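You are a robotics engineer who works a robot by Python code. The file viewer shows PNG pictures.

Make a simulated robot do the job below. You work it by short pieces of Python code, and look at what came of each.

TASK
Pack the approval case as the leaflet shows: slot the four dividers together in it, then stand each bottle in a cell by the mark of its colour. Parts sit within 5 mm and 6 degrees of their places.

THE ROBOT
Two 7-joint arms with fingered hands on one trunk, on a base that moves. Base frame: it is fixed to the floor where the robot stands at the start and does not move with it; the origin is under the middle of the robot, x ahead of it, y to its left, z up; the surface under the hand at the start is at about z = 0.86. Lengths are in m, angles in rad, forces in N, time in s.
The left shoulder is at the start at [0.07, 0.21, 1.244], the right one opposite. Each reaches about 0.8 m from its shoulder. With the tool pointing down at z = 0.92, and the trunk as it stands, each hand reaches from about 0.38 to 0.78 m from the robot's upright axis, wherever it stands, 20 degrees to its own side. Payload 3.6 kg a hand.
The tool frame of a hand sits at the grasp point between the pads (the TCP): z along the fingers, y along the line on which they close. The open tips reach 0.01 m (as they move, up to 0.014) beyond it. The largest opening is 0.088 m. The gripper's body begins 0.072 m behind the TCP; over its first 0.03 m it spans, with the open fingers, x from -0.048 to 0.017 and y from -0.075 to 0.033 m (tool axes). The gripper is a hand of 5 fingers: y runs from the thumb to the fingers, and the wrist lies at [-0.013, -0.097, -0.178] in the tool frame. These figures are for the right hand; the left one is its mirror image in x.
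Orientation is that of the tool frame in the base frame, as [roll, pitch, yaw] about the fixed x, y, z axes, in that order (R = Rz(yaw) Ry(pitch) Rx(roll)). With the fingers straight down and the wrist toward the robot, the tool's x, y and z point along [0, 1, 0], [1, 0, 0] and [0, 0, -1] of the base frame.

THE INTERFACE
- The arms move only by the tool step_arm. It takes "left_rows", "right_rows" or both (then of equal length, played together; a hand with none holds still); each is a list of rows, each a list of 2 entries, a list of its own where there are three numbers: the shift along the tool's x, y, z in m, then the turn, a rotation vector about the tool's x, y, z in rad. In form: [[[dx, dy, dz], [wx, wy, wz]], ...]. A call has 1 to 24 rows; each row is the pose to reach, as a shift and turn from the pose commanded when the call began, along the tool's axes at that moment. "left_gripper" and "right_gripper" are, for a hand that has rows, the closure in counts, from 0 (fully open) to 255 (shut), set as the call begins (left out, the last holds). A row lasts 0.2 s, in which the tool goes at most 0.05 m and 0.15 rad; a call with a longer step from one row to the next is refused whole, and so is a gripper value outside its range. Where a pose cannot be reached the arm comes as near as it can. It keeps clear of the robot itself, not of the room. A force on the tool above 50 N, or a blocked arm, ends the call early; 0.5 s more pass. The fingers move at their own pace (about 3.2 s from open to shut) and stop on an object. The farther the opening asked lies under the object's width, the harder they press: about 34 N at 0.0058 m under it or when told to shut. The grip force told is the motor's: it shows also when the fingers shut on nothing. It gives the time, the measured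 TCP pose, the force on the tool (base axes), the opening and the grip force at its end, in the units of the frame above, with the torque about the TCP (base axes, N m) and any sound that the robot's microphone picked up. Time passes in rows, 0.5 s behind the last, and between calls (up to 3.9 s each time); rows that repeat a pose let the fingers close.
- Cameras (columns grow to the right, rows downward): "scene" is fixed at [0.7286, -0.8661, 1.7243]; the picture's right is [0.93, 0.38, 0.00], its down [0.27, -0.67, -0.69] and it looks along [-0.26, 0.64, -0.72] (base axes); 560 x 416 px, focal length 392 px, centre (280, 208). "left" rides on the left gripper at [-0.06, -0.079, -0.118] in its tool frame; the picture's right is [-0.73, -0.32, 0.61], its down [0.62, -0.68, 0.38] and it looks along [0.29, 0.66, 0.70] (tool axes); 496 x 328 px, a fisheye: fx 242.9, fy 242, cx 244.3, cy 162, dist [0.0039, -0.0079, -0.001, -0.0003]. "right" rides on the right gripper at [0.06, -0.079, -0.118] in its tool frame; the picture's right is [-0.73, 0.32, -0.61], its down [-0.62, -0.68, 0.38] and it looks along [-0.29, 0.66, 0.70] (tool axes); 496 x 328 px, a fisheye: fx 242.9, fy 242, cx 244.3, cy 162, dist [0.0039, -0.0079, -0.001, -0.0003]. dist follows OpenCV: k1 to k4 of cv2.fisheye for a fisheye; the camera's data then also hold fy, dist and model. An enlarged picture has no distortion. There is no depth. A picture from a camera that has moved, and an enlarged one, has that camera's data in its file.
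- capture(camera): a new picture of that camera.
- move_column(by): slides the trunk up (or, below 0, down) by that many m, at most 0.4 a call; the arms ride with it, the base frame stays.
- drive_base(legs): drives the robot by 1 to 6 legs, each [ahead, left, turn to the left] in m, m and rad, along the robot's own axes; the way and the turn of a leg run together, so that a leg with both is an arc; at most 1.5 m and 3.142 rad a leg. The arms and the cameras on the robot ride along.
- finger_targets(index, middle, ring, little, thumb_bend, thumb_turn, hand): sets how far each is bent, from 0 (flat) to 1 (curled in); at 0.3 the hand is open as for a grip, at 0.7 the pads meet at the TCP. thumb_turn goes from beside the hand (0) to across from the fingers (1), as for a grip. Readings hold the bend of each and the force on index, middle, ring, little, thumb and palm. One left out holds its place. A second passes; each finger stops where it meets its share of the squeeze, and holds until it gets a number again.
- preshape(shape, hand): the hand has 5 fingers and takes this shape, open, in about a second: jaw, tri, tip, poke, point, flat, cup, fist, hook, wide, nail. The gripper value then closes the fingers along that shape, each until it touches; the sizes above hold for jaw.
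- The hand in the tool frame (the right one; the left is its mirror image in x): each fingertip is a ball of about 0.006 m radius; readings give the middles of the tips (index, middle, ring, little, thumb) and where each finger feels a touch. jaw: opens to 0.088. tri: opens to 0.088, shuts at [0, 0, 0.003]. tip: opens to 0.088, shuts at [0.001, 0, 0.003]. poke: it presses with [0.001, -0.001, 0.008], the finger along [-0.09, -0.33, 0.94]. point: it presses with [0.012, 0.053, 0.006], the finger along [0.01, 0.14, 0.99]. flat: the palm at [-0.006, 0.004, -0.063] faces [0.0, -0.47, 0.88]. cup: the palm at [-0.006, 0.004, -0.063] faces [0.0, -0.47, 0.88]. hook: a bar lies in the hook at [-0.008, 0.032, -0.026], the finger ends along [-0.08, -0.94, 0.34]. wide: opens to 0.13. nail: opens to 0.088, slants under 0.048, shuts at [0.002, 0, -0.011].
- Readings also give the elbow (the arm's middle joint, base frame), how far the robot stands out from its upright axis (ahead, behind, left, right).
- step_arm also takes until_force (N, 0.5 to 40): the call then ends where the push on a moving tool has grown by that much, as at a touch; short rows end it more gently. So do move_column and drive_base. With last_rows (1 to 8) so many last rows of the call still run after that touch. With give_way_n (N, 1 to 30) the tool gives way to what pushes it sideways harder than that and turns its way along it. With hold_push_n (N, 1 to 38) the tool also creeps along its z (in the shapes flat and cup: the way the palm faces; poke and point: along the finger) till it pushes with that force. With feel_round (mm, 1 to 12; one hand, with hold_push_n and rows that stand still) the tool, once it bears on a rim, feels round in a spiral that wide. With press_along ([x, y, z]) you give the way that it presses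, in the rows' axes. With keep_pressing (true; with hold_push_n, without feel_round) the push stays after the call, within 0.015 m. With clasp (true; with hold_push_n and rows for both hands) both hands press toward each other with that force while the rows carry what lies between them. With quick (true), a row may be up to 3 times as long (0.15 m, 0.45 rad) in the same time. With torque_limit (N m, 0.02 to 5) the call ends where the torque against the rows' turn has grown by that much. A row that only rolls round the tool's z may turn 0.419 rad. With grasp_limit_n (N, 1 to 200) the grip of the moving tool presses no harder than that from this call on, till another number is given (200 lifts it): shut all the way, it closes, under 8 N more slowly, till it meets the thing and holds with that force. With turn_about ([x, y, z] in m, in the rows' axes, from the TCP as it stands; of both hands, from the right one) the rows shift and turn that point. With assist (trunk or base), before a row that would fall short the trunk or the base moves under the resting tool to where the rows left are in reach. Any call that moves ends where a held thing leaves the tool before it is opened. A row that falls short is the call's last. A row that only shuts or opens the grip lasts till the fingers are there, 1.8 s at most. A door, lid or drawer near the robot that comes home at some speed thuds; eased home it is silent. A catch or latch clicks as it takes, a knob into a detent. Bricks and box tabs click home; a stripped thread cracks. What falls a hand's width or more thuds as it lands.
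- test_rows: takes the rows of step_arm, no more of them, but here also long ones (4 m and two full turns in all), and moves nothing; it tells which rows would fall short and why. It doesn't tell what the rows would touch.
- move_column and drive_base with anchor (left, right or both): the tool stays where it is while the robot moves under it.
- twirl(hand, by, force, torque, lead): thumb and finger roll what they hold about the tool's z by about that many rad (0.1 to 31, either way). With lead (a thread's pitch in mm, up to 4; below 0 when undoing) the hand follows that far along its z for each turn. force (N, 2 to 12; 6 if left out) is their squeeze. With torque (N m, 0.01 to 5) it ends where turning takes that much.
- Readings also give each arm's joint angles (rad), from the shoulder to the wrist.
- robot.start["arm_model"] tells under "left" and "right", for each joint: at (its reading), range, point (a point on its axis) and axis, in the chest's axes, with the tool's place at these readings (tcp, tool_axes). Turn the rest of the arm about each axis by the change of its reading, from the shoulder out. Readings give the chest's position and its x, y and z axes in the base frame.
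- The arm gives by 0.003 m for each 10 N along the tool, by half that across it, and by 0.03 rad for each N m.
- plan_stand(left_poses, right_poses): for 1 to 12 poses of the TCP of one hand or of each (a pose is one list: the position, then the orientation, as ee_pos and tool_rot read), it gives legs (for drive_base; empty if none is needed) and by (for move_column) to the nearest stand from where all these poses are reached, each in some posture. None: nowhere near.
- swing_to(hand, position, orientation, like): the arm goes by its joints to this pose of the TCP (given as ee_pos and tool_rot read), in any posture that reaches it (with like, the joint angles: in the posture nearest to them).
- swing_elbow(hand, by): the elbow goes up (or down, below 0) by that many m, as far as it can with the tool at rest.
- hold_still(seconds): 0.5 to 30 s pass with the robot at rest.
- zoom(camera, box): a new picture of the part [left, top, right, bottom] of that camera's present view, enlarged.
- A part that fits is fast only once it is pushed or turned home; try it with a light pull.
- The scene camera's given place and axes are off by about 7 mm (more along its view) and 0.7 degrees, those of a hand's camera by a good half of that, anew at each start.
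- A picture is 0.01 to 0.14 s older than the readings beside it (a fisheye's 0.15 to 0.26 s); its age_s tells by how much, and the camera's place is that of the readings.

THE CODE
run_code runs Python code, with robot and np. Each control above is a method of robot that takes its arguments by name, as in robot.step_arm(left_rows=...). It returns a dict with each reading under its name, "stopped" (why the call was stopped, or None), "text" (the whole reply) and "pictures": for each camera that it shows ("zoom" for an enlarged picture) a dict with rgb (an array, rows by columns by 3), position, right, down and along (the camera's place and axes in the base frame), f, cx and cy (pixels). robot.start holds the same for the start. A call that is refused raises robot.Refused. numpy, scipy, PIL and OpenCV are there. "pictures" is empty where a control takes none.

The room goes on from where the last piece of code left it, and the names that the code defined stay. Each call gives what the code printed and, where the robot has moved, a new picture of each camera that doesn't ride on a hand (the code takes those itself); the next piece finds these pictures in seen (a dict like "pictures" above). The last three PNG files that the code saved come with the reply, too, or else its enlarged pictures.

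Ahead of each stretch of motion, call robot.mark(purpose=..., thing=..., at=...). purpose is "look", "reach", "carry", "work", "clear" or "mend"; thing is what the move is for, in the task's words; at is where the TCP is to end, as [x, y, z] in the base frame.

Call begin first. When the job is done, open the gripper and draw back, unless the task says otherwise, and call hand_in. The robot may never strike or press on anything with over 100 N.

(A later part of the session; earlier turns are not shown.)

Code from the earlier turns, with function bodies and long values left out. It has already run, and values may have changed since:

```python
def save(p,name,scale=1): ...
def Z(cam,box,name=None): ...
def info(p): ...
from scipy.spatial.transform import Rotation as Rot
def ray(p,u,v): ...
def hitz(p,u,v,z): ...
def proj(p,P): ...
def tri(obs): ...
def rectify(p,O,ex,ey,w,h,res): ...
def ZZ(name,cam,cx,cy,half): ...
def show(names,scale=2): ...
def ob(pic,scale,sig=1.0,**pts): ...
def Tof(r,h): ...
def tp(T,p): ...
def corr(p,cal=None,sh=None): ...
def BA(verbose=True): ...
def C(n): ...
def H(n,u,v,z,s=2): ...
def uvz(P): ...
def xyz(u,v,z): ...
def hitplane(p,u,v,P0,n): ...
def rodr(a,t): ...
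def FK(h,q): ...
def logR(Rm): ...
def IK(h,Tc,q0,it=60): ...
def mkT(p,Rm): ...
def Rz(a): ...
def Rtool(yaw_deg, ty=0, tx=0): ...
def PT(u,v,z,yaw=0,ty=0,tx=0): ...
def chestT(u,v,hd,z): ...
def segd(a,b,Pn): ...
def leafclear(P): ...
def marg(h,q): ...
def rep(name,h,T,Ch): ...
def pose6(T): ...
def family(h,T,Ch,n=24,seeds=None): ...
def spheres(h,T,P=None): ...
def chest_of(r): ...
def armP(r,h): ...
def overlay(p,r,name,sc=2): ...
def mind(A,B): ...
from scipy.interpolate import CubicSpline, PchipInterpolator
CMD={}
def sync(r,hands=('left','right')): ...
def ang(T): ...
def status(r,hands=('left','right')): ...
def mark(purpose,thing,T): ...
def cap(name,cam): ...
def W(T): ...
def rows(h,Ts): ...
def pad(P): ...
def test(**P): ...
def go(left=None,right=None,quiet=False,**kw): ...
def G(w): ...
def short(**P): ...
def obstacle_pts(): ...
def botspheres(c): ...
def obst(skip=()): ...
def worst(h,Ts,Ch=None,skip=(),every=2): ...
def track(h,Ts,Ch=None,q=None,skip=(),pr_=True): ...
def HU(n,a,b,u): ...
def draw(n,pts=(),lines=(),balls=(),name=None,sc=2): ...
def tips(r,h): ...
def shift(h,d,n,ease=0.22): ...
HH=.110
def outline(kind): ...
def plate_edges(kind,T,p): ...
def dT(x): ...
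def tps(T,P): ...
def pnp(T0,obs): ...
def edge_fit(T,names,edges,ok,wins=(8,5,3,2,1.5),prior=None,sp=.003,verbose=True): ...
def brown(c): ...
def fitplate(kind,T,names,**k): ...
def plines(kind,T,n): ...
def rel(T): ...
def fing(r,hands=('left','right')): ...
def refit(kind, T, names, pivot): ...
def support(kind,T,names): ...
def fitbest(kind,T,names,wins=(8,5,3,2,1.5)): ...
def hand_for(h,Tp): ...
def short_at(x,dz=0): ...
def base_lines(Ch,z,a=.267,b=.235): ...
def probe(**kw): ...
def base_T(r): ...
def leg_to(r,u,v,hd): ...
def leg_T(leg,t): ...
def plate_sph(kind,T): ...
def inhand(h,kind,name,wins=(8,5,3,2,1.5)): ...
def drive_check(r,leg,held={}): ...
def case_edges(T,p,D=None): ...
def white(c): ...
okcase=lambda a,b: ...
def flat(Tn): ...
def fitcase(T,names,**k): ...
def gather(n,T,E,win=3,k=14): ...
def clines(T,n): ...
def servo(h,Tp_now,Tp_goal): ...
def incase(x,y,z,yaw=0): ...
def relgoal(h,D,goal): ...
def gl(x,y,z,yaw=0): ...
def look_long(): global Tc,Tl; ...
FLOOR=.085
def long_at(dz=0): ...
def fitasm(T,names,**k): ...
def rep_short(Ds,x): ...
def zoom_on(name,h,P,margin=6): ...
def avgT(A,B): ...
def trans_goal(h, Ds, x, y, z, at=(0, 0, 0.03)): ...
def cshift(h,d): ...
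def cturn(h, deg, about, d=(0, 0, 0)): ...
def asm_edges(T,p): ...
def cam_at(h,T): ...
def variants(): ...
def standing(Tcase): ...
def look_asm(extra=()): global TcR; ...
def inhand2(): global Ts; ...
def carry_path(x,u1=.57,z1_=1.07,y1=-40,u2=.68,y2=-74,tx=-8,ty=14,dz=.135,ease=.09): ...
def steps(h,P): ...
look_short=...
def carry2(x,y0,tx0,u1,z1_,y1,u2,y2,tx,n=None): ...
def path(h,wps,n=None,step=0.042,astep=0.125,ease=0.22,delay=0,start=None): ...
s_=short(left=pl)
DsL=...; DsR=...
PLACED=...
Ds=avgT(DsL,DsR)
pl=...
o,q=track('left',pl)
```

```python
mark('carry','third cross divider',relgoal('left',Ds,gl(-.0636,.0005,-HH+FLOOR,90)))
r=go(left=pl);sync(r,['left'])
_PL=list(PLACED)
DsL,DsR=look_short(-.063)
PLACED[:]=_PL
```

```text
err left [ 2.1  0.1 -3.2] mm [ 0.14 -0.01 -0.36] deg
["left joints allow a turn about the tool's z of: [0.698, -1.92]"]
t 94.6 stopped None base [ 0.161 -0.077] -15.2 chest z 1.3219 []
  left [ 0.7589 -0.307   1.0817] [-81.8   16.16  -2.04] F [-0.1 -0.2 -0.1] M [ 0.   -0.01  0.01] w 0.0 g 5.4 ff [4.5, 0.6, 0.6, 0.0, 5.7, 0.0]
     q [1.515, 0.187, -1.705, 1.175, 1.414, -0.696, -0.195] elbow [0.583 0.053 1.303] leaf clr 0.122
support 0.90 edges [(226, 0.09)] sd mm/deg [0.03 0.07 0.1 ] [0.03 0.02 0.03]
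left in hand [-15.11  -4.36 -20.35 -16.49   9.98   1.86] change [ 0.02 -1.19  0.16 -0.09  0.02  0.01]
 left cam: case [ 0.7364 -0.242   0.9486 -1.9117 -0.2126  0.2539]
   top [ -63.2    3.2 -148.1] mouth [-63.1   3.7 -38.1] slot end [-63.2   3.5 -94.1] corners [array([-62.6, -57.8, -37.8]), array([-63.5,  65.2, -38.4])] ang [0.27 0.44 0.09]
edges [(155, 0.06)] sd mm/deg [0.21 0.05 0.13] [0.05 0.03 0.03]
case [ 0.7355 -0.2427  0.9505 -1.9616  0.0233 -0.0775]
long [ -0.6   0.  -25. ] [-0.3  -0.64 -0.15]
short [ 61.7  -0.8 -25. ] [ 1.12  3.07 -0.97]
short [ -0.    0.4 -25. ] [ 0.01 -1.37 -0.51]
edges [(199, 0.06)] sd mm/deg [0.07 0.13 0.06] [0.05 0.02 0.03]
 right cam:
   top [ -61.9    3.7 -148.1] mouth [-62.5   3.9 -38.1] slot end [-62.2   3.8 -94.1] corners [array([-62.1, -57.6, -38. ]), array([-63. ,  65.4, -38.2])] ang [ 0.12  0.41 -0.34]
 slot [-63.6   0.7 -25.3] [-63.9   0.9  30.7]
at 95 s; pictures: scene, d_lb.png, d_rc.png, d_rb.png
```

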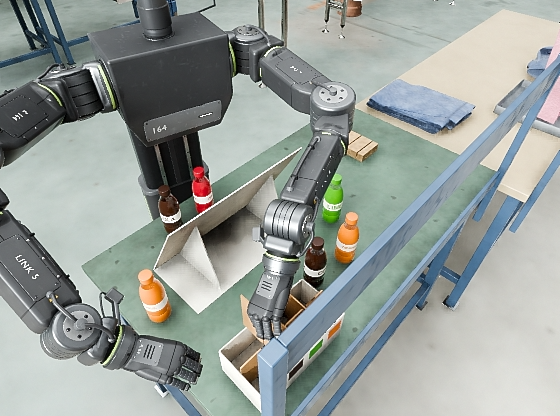

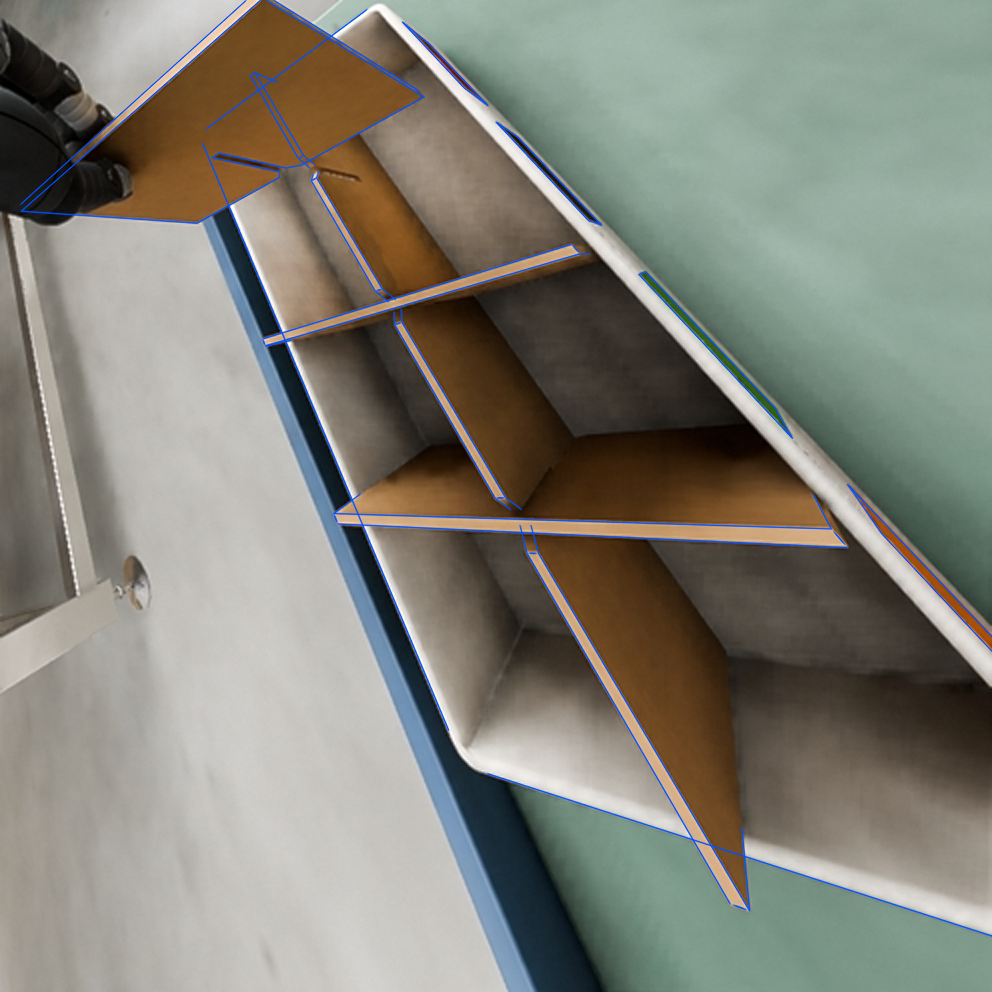

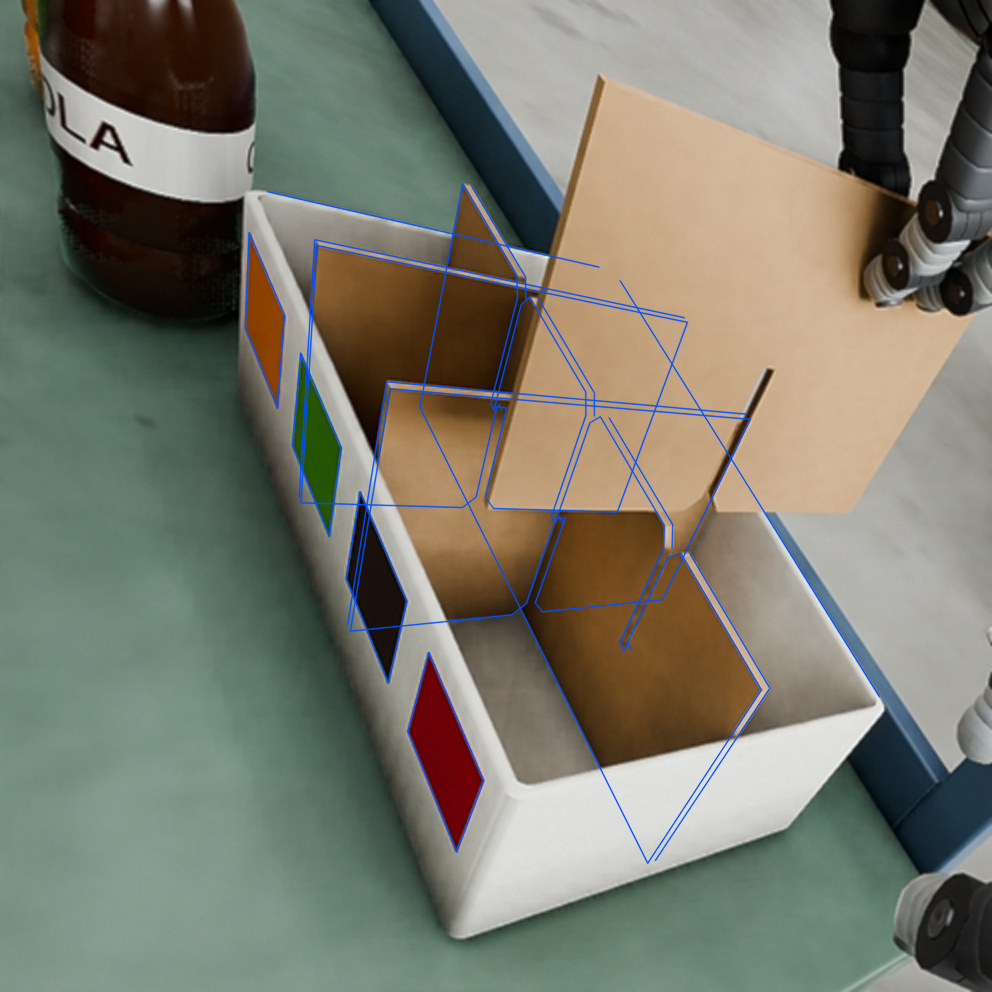

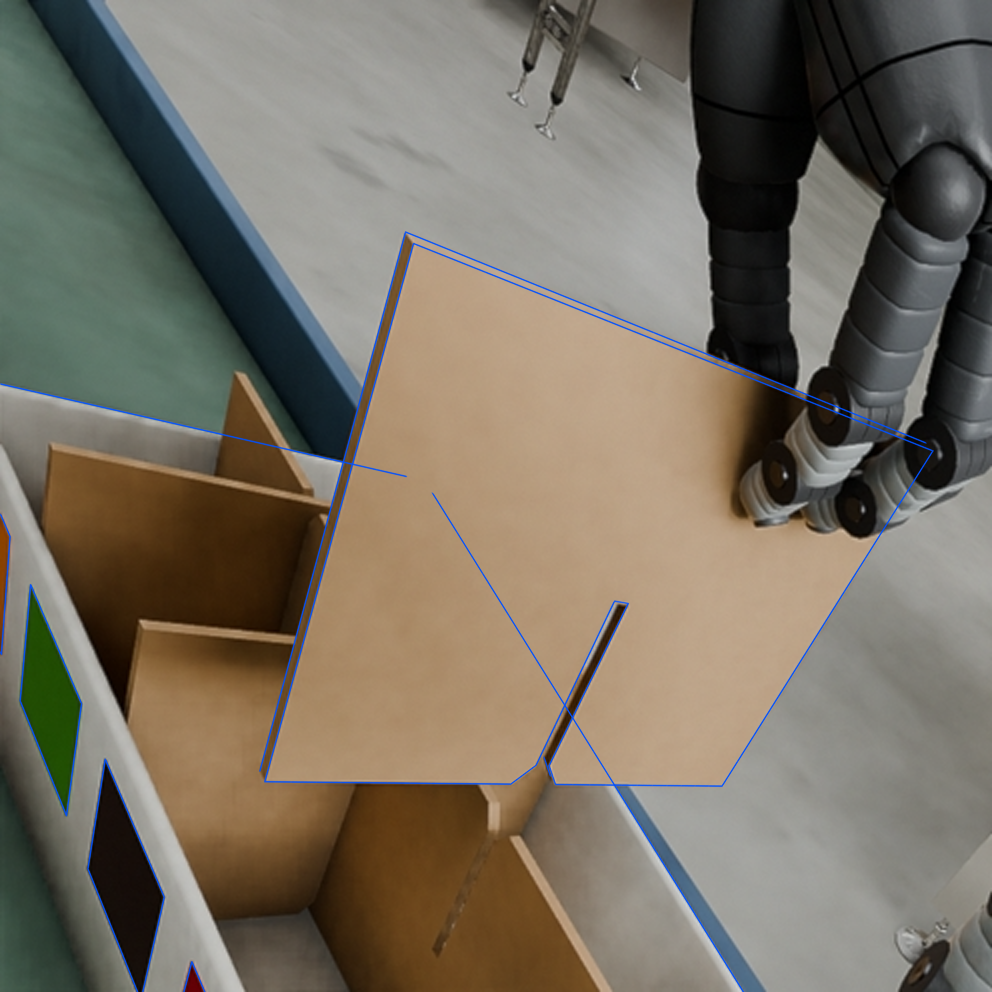

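```python
Ds=avgT(DsL,DsR)
pl=[trans_goal('left',Ds,-.0634,.0003,z,at=(0,0,HH)) for z in (-.032,-.024,-.014,-.005)]
r=go(left=pl,until_force=3);sync(r,['left'])
DsL,DsR=look_short(-.063)
PLACED[:]=_PL
```

```text
err left [-0.7  1.1 -0.3] mm [0. 0. 0.] deg
["left joints allow a turn about the tool's z of: [0.698, 0.0]"]
t 96.4 stopped None base [ 0.161 -0.077] -15.2 chest z 1.3221 []
  left [ 0.7547 -0.3064  1.0483] [-81.8   16.16  -2.04] F [-0.1  0.2 -0.4] M [ 0.01 -0.02  0.02] w 0.0 g 6.0 ff [4.5, 0.7, 0.6, 0.1, 5.7, 0.0]
     q [1.473, 0.171, -1.751, 1.155, 1.384, -0.634, -0.175] elbow [0.581 0.055 1.286] leaf clr 0.113
support 0.88 edges [(221, 0.1)] sd mm/deg [0.03 0.07 0.1 ] [0.03 0.02 0.03]
left in hand [-13.65  -2.42 -22.13 -16.5   10.03   1.78] change [ 1.22  1.69 -2.18 -0.    0.05 -0.09]
 left cam: case [ 0.7378 -0.2432  0.9487 -1.9282 -0.1207  0.132 ]
   top [ -63.    -0.8 -116.9] mouth [-63.2  -0.5  -6.9] slot end [-63.1  -0.7 -62.9] corners [array([-62.7, -62. ,  -6.7]), array([-63.7,  61. ,  -7. ])] ang [ 0.15  0.48 -0.09]
edges [(148, 0.07)] sd mm/deg [0.2  0.05 0.13] [0.05 0.03 0.03]
case [ 0.734  -0.2433  0.9502 -1.8492  0.0073 -0.0095]
long [ -0.5  -0.  -25. ] [-0.18 -0.73 -0.19]
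short [ 61.7  -0.9 -25. ] [ 0.35  1.83 -0.36]
short [ -1.3   0.4 -25. ] [-0.    0.07  0.06]
edges [(212, 0.07)] sd mm/deg [0.07 0.12 0.08] [0.04 0.02 0.03]
 right cam:
   top [ -62.1   -0.8 -117.1] mouth [-62.9  -0.6  -7.1] slot end [-62.5  -0.7 -63.1] corners [array([-62.4, -62. ,  -7. ]), array([-63.4,  60.9,  -7.3])] ang [ 0.11  0.45 -0.42]
 slot [-63.5   0.8 -25.2] [-63.7   1.   30.8]
at 96 s; pictures: scene, d_lb.png, d_rc.png, d_rb.png
```

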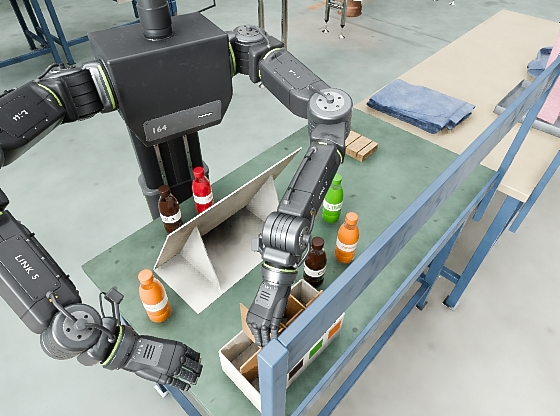

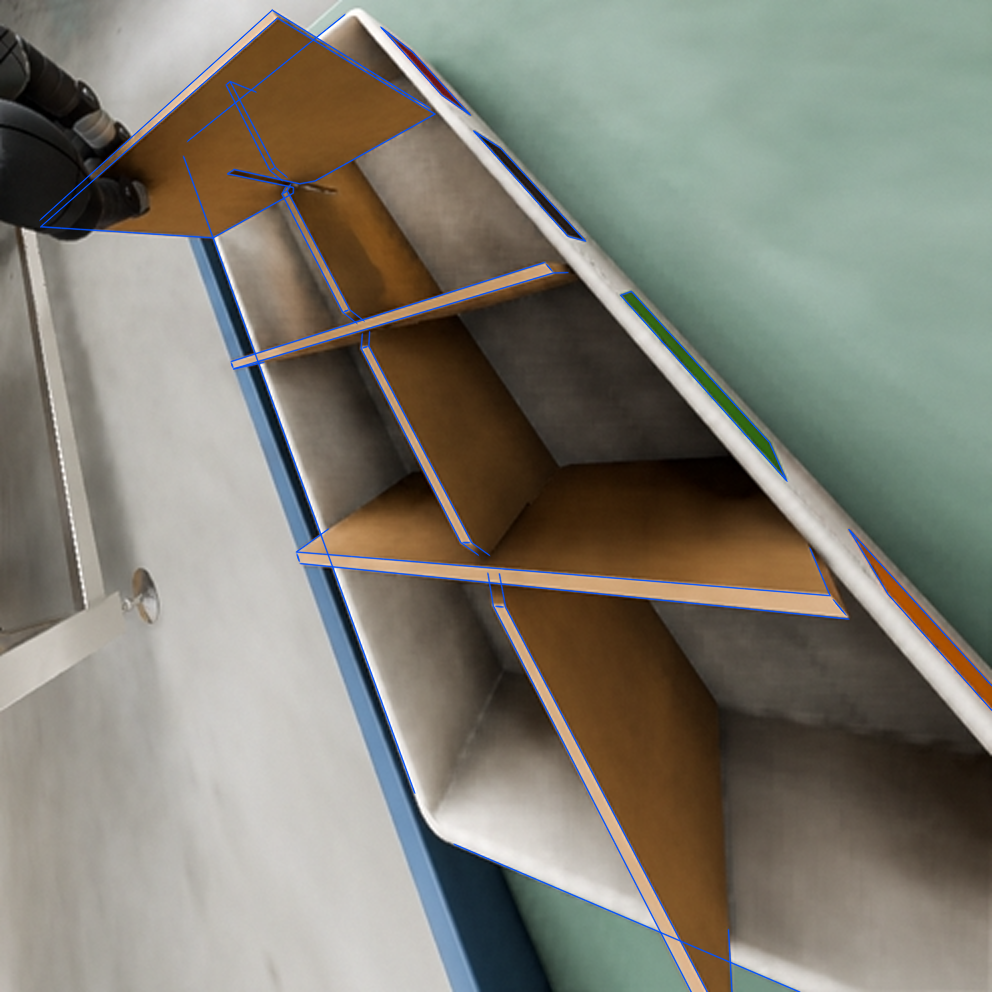

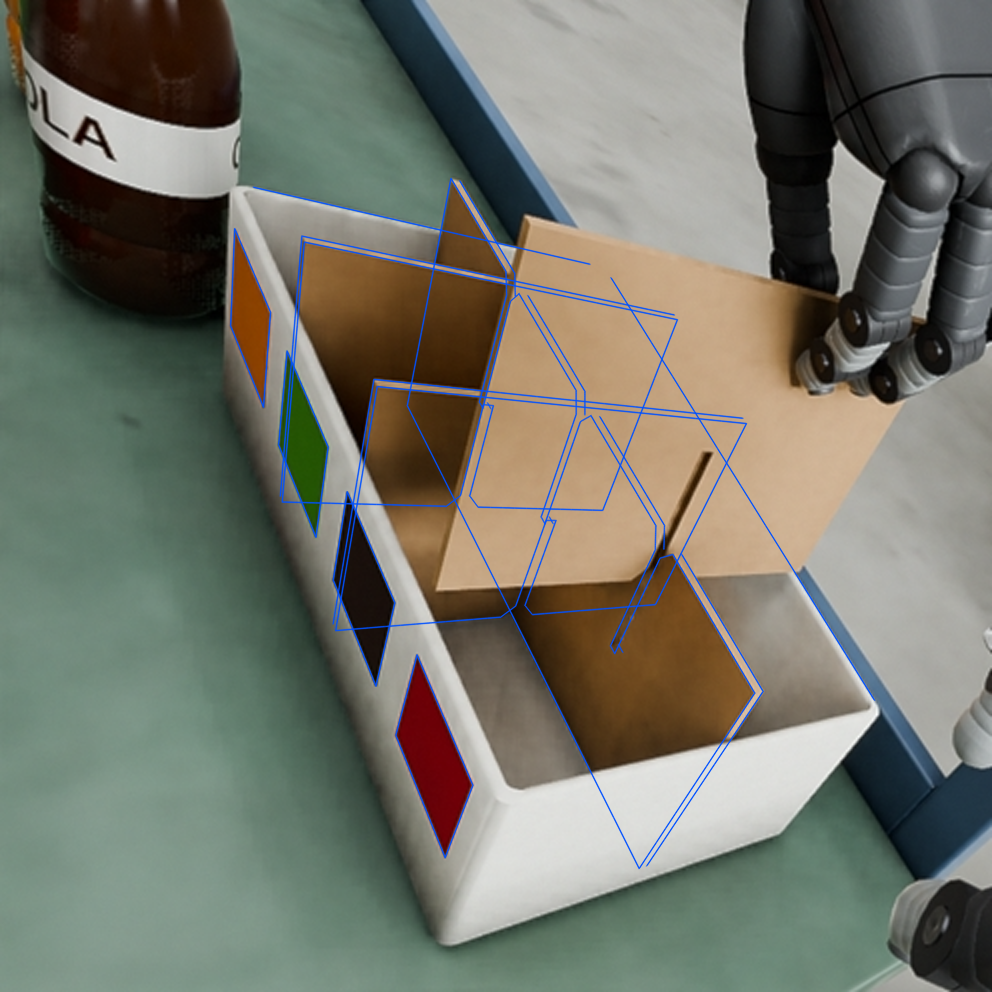

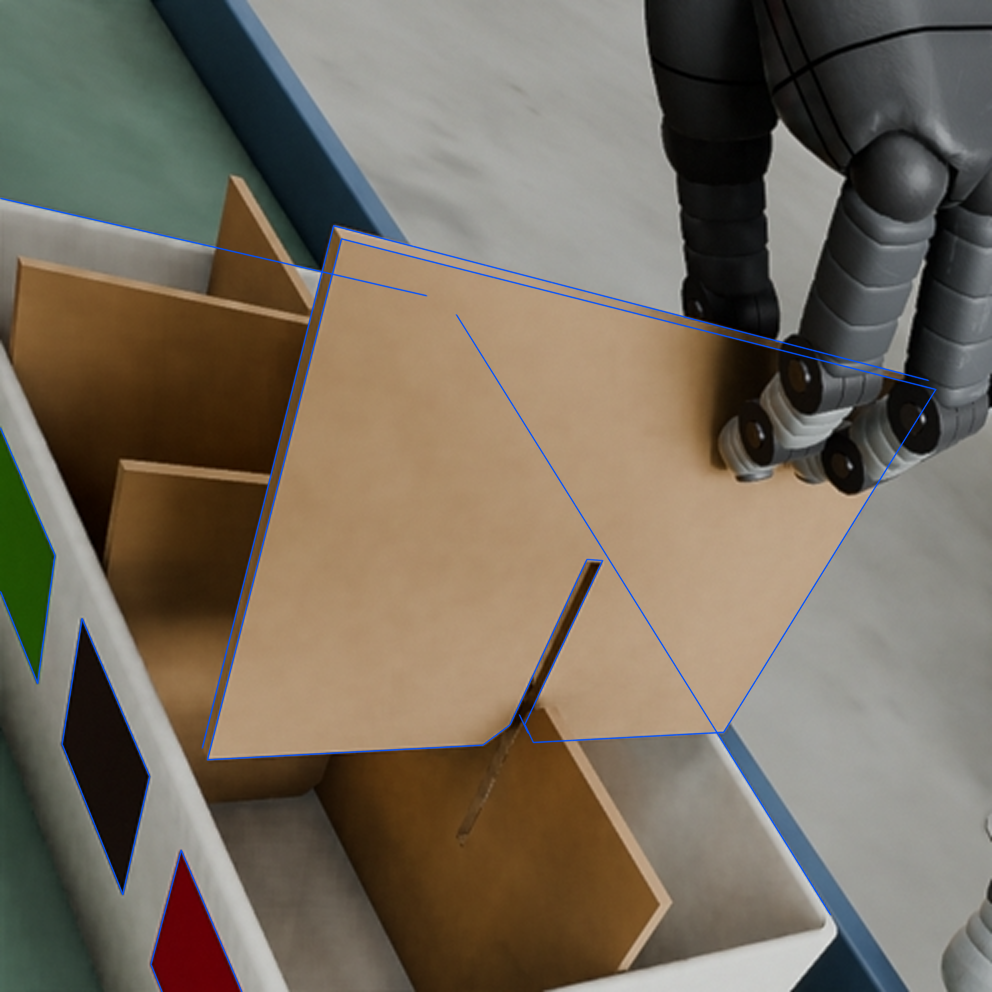

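```python
Ds=avgT(DsL,DsR)
pl=[trans_goal('left',Ds,-.0632,.0003,z) for z in (.002,.014,.026,.038,.05,.06)]
r=go(left=pl,until_force=3);sync(r,['left'])
DsL,DsR=look_short(-.063)
PLACED[:]=_PL
```

```text
err left [ 0.4 -2.2  0.7] mm [0. 0. 0.] deg
["left joints allow a turn about the tool's z of: [0.0, 0.0]"]
t 99.7 stopped None base [ 0.161 -0.077] -15.2 chest z 1.3221 []
  left [ 0.7561 -0.3092  0.982 ] [-81.8   16.16  -2.04] F [-0.7  0.1 -1.2] M [ 0.01  0.01 -0.01] w 0.0 g 5.3 ff [4.5, 0.7, 0.4, 0.1, 5.9, 0.1]
     q [1.333, 0.11, -1.754, 1.002, 1.363, -0.545, -0.267] elbow [0.573 0.036 1.246] leaf clr 0.079
support 0.72 edges [(141, 0.17)] sd mm/deg [0.06 0.14 0.18] [0.06 0.04 0.06]
left in hand [-14.28  -2.93 -21.3  -17.45  10.07   2.42] change [-0.44 -0.42  0.99 -0.94  0.06  0.47]
 left cam: case [ 0.7366 -0.2437  0.9462 -1.7102  0.2793  0.5798]
   top [-64.3   0.9 -52.5] mouth [-64.3   0.3  57.5] slot end [-64.3   0.6   1.5] corners [array([-63.5, -61.2,  57.1]), array([-65.1,  61.8,  57.9])] ang [-0.34  0.77 -0.  ]
edges [(172, 0.07)] sd mm/deg [0.19 0.05 0.12] [0.04 0.03 0.03]
case [ 0.7343 -0.2431  0.9502 -1.7201 -0.0042 -0.0307]
long [ -0.5  -0.4 -24. ] [-0.01 -0.67 -0.44]
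short [ 64.4  -0.1 -22.6] [ 0.    1.32 -3.93]
short [ -1.6  -0.1 -25. ] [0.   0.17 0.83]
edges [(103, 0.1)] sd mm/deg [0.19 0.34 0.33] [0.09 0.05 0.07]
 right cam:
   top [-64.2   1.4 -52.4] mouth [-65.7  -1.2  57.6] slot end [-64.9   0.2   1.6] corners [array([-65.4, -62.6,  56.1]), array([-65.9,  60.3,  59. ])] ang [-1.34  0.26 -0.76]
 slot [-63.5   0.3 -24. ] [-63.5   0.7  32. ]
at 100 s; pictures: scene, d_lb.png, d_rc.png, d_rb.png
```

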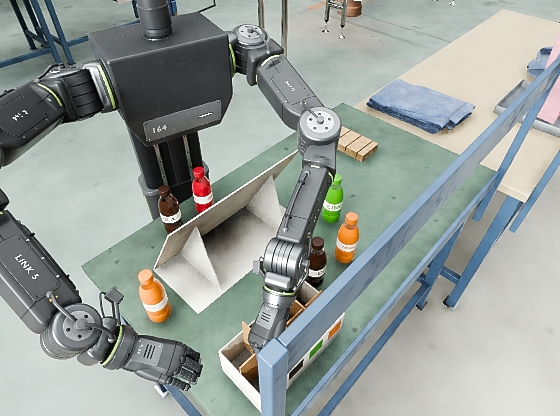

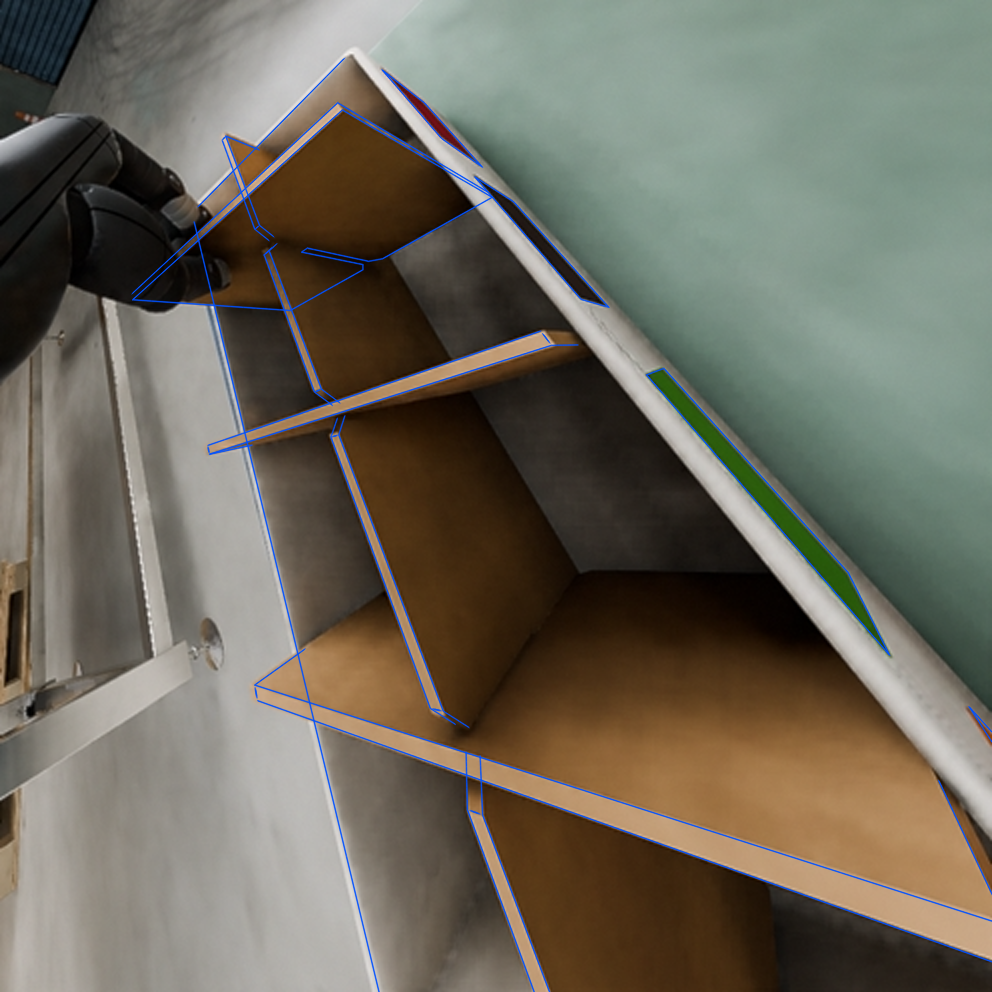

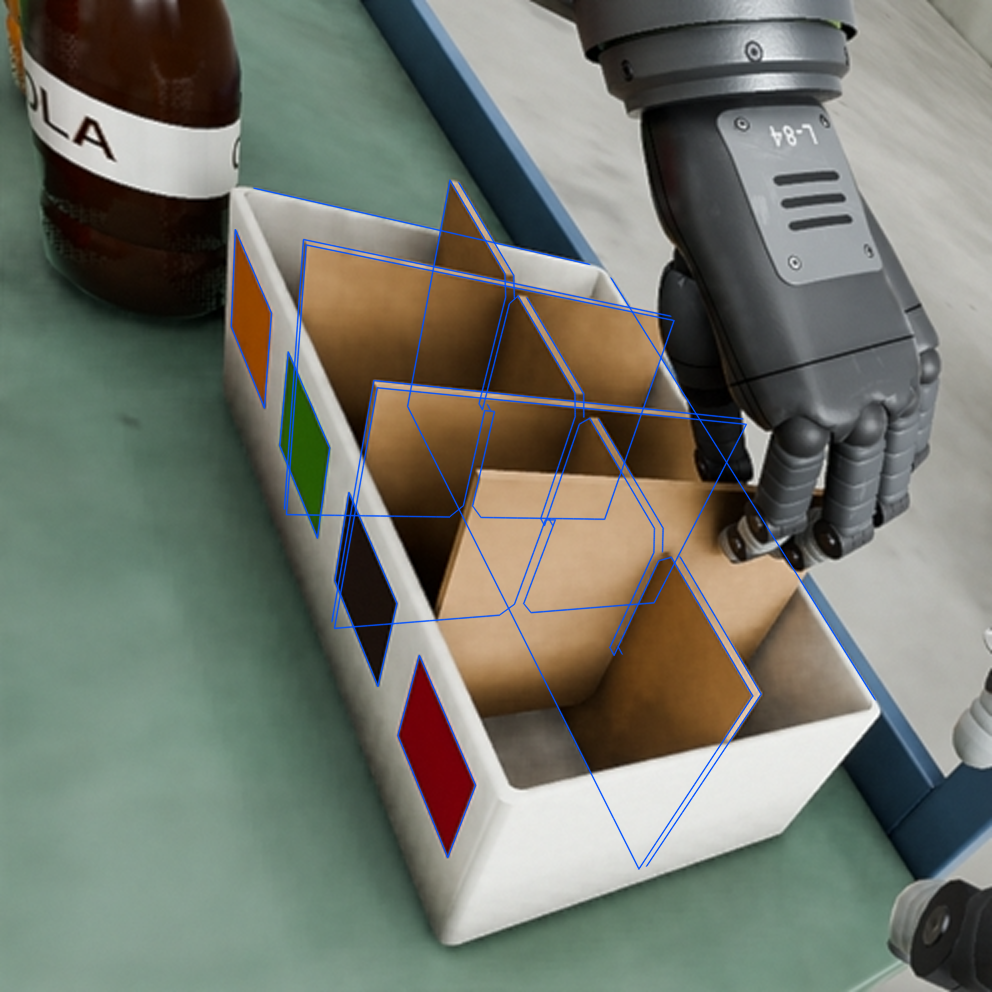

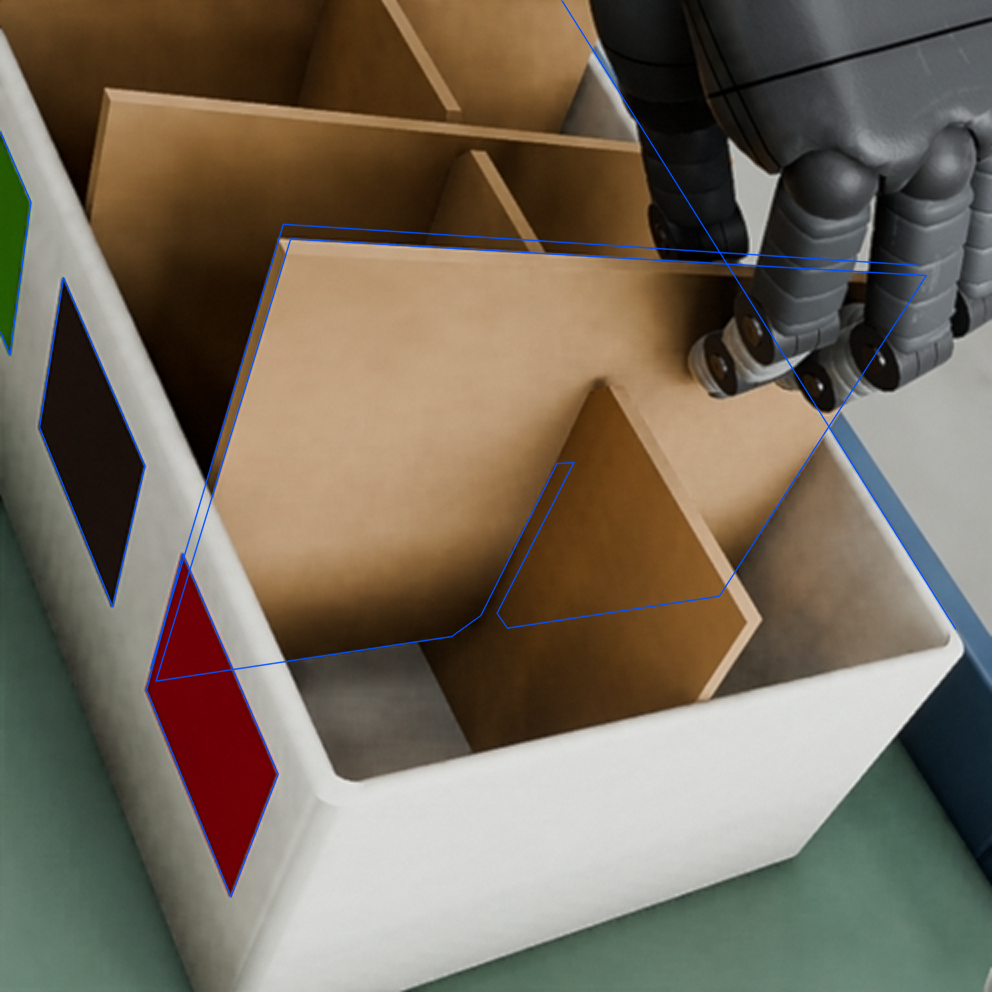

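```python
pl=[cshift('left',(.0003*k,0,dz)) for k,dz in ((1,.009),(2,.017),(2,.023),(2,.0275))]
r=go(left=pl,until_force=3);sync(r,['left'])
DsL,DsR=look_short(-.063)
PLACED[:]=_PL
```

```text
err left [ 1.  -0.8  3.4] mm [0. 0. 0.] deg
["left joints allow a turn about the tool's z of: [0.0, 0.0]", "stopped in row 4 (left hand): the force on the tool changed by as much as was asked; the commanded pose now lies on the row's line, as far along as the tool got"]
t 101.6 stopped stopped in row 4 (left hand): the force on the tool changed by as much as was asked; the commanded pose now lies on the row's line, as far along as the tool got base [ 0.161 -0.077] -15.2 chest z 1.322 []
  left [ 0.7571 -0.3094  0.9579] [-81.8   16.16  -2.04] F [0.2 1.1 1.7] M [0.03 0.04 0.01] w 0.0 g 5.8 ff [4.9, 0.5, 0.6, 0.0, 6.1, 0.1]
     q [1.279, 0.08, -1.744, 0.927, 1.37, -0.513, -0.326] elbow [0.566 0.029 1.23 ] leaf clr 0.065
support 0.55 edges [(97, 0.09)] sd mm/deg [0.06 0.17 0.24] [0.09 0.07 0.06]
left in hand [-15.13  -4.18 -21.68 -15.12   9.17  -2.56] change [-1.13 -1.07 -0.06  2.26 -0.98 -4.57]
 left cam: case [ 0.7372 -0.2443  0.9473 -1.7759 -0.4497  0.2885]
   top [-63.3   0.8 -26.5] mouth [-70.7   3.9  83.2] slot end [-67.    2.3  27.3] corners [array([-71. , -57.5,  84.9]), array([-70.5,  65.4,  81.4])] ang [ 1.64 -0.26 -3.87]
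edges [(151, 0.06)] sd mm/deg [0.21 0.06 0.14] [0.04 0.03 0.03]
case [ 0.735  -0.2434  0.9501 -1.5255  0.0123 -0.0153]
long [ -0.3   0.5 -23.7] [-0.01 -0.68  0.02]
short [ 60.3  -1.  -25. ] [0.01 1.44 0.13]
short [ -1.5   0.1 -25. ] [-0.01  0.39  2.87]
edges [(42, 0.45)] sd mm/deg [0.2  0.57 0.36] [0.15 0.16 0.24]
 right cam:
   top [-9.7 24.9 33.3] mouth [-40.7  43.9 137.1] slot end [-24.9  34.2  84.2] corners [array([-23.3, -13. , 152.7]), array([-58.2, 100.7, 121.5])] ang [ 15.35  16.53 -17.13]
 slot [-63.3   1.3 -23.7] [-63.3   1.3  32.3]
at 102 s; pictures: scene, d_lb.png, d_rc.png, d_rb.png
```

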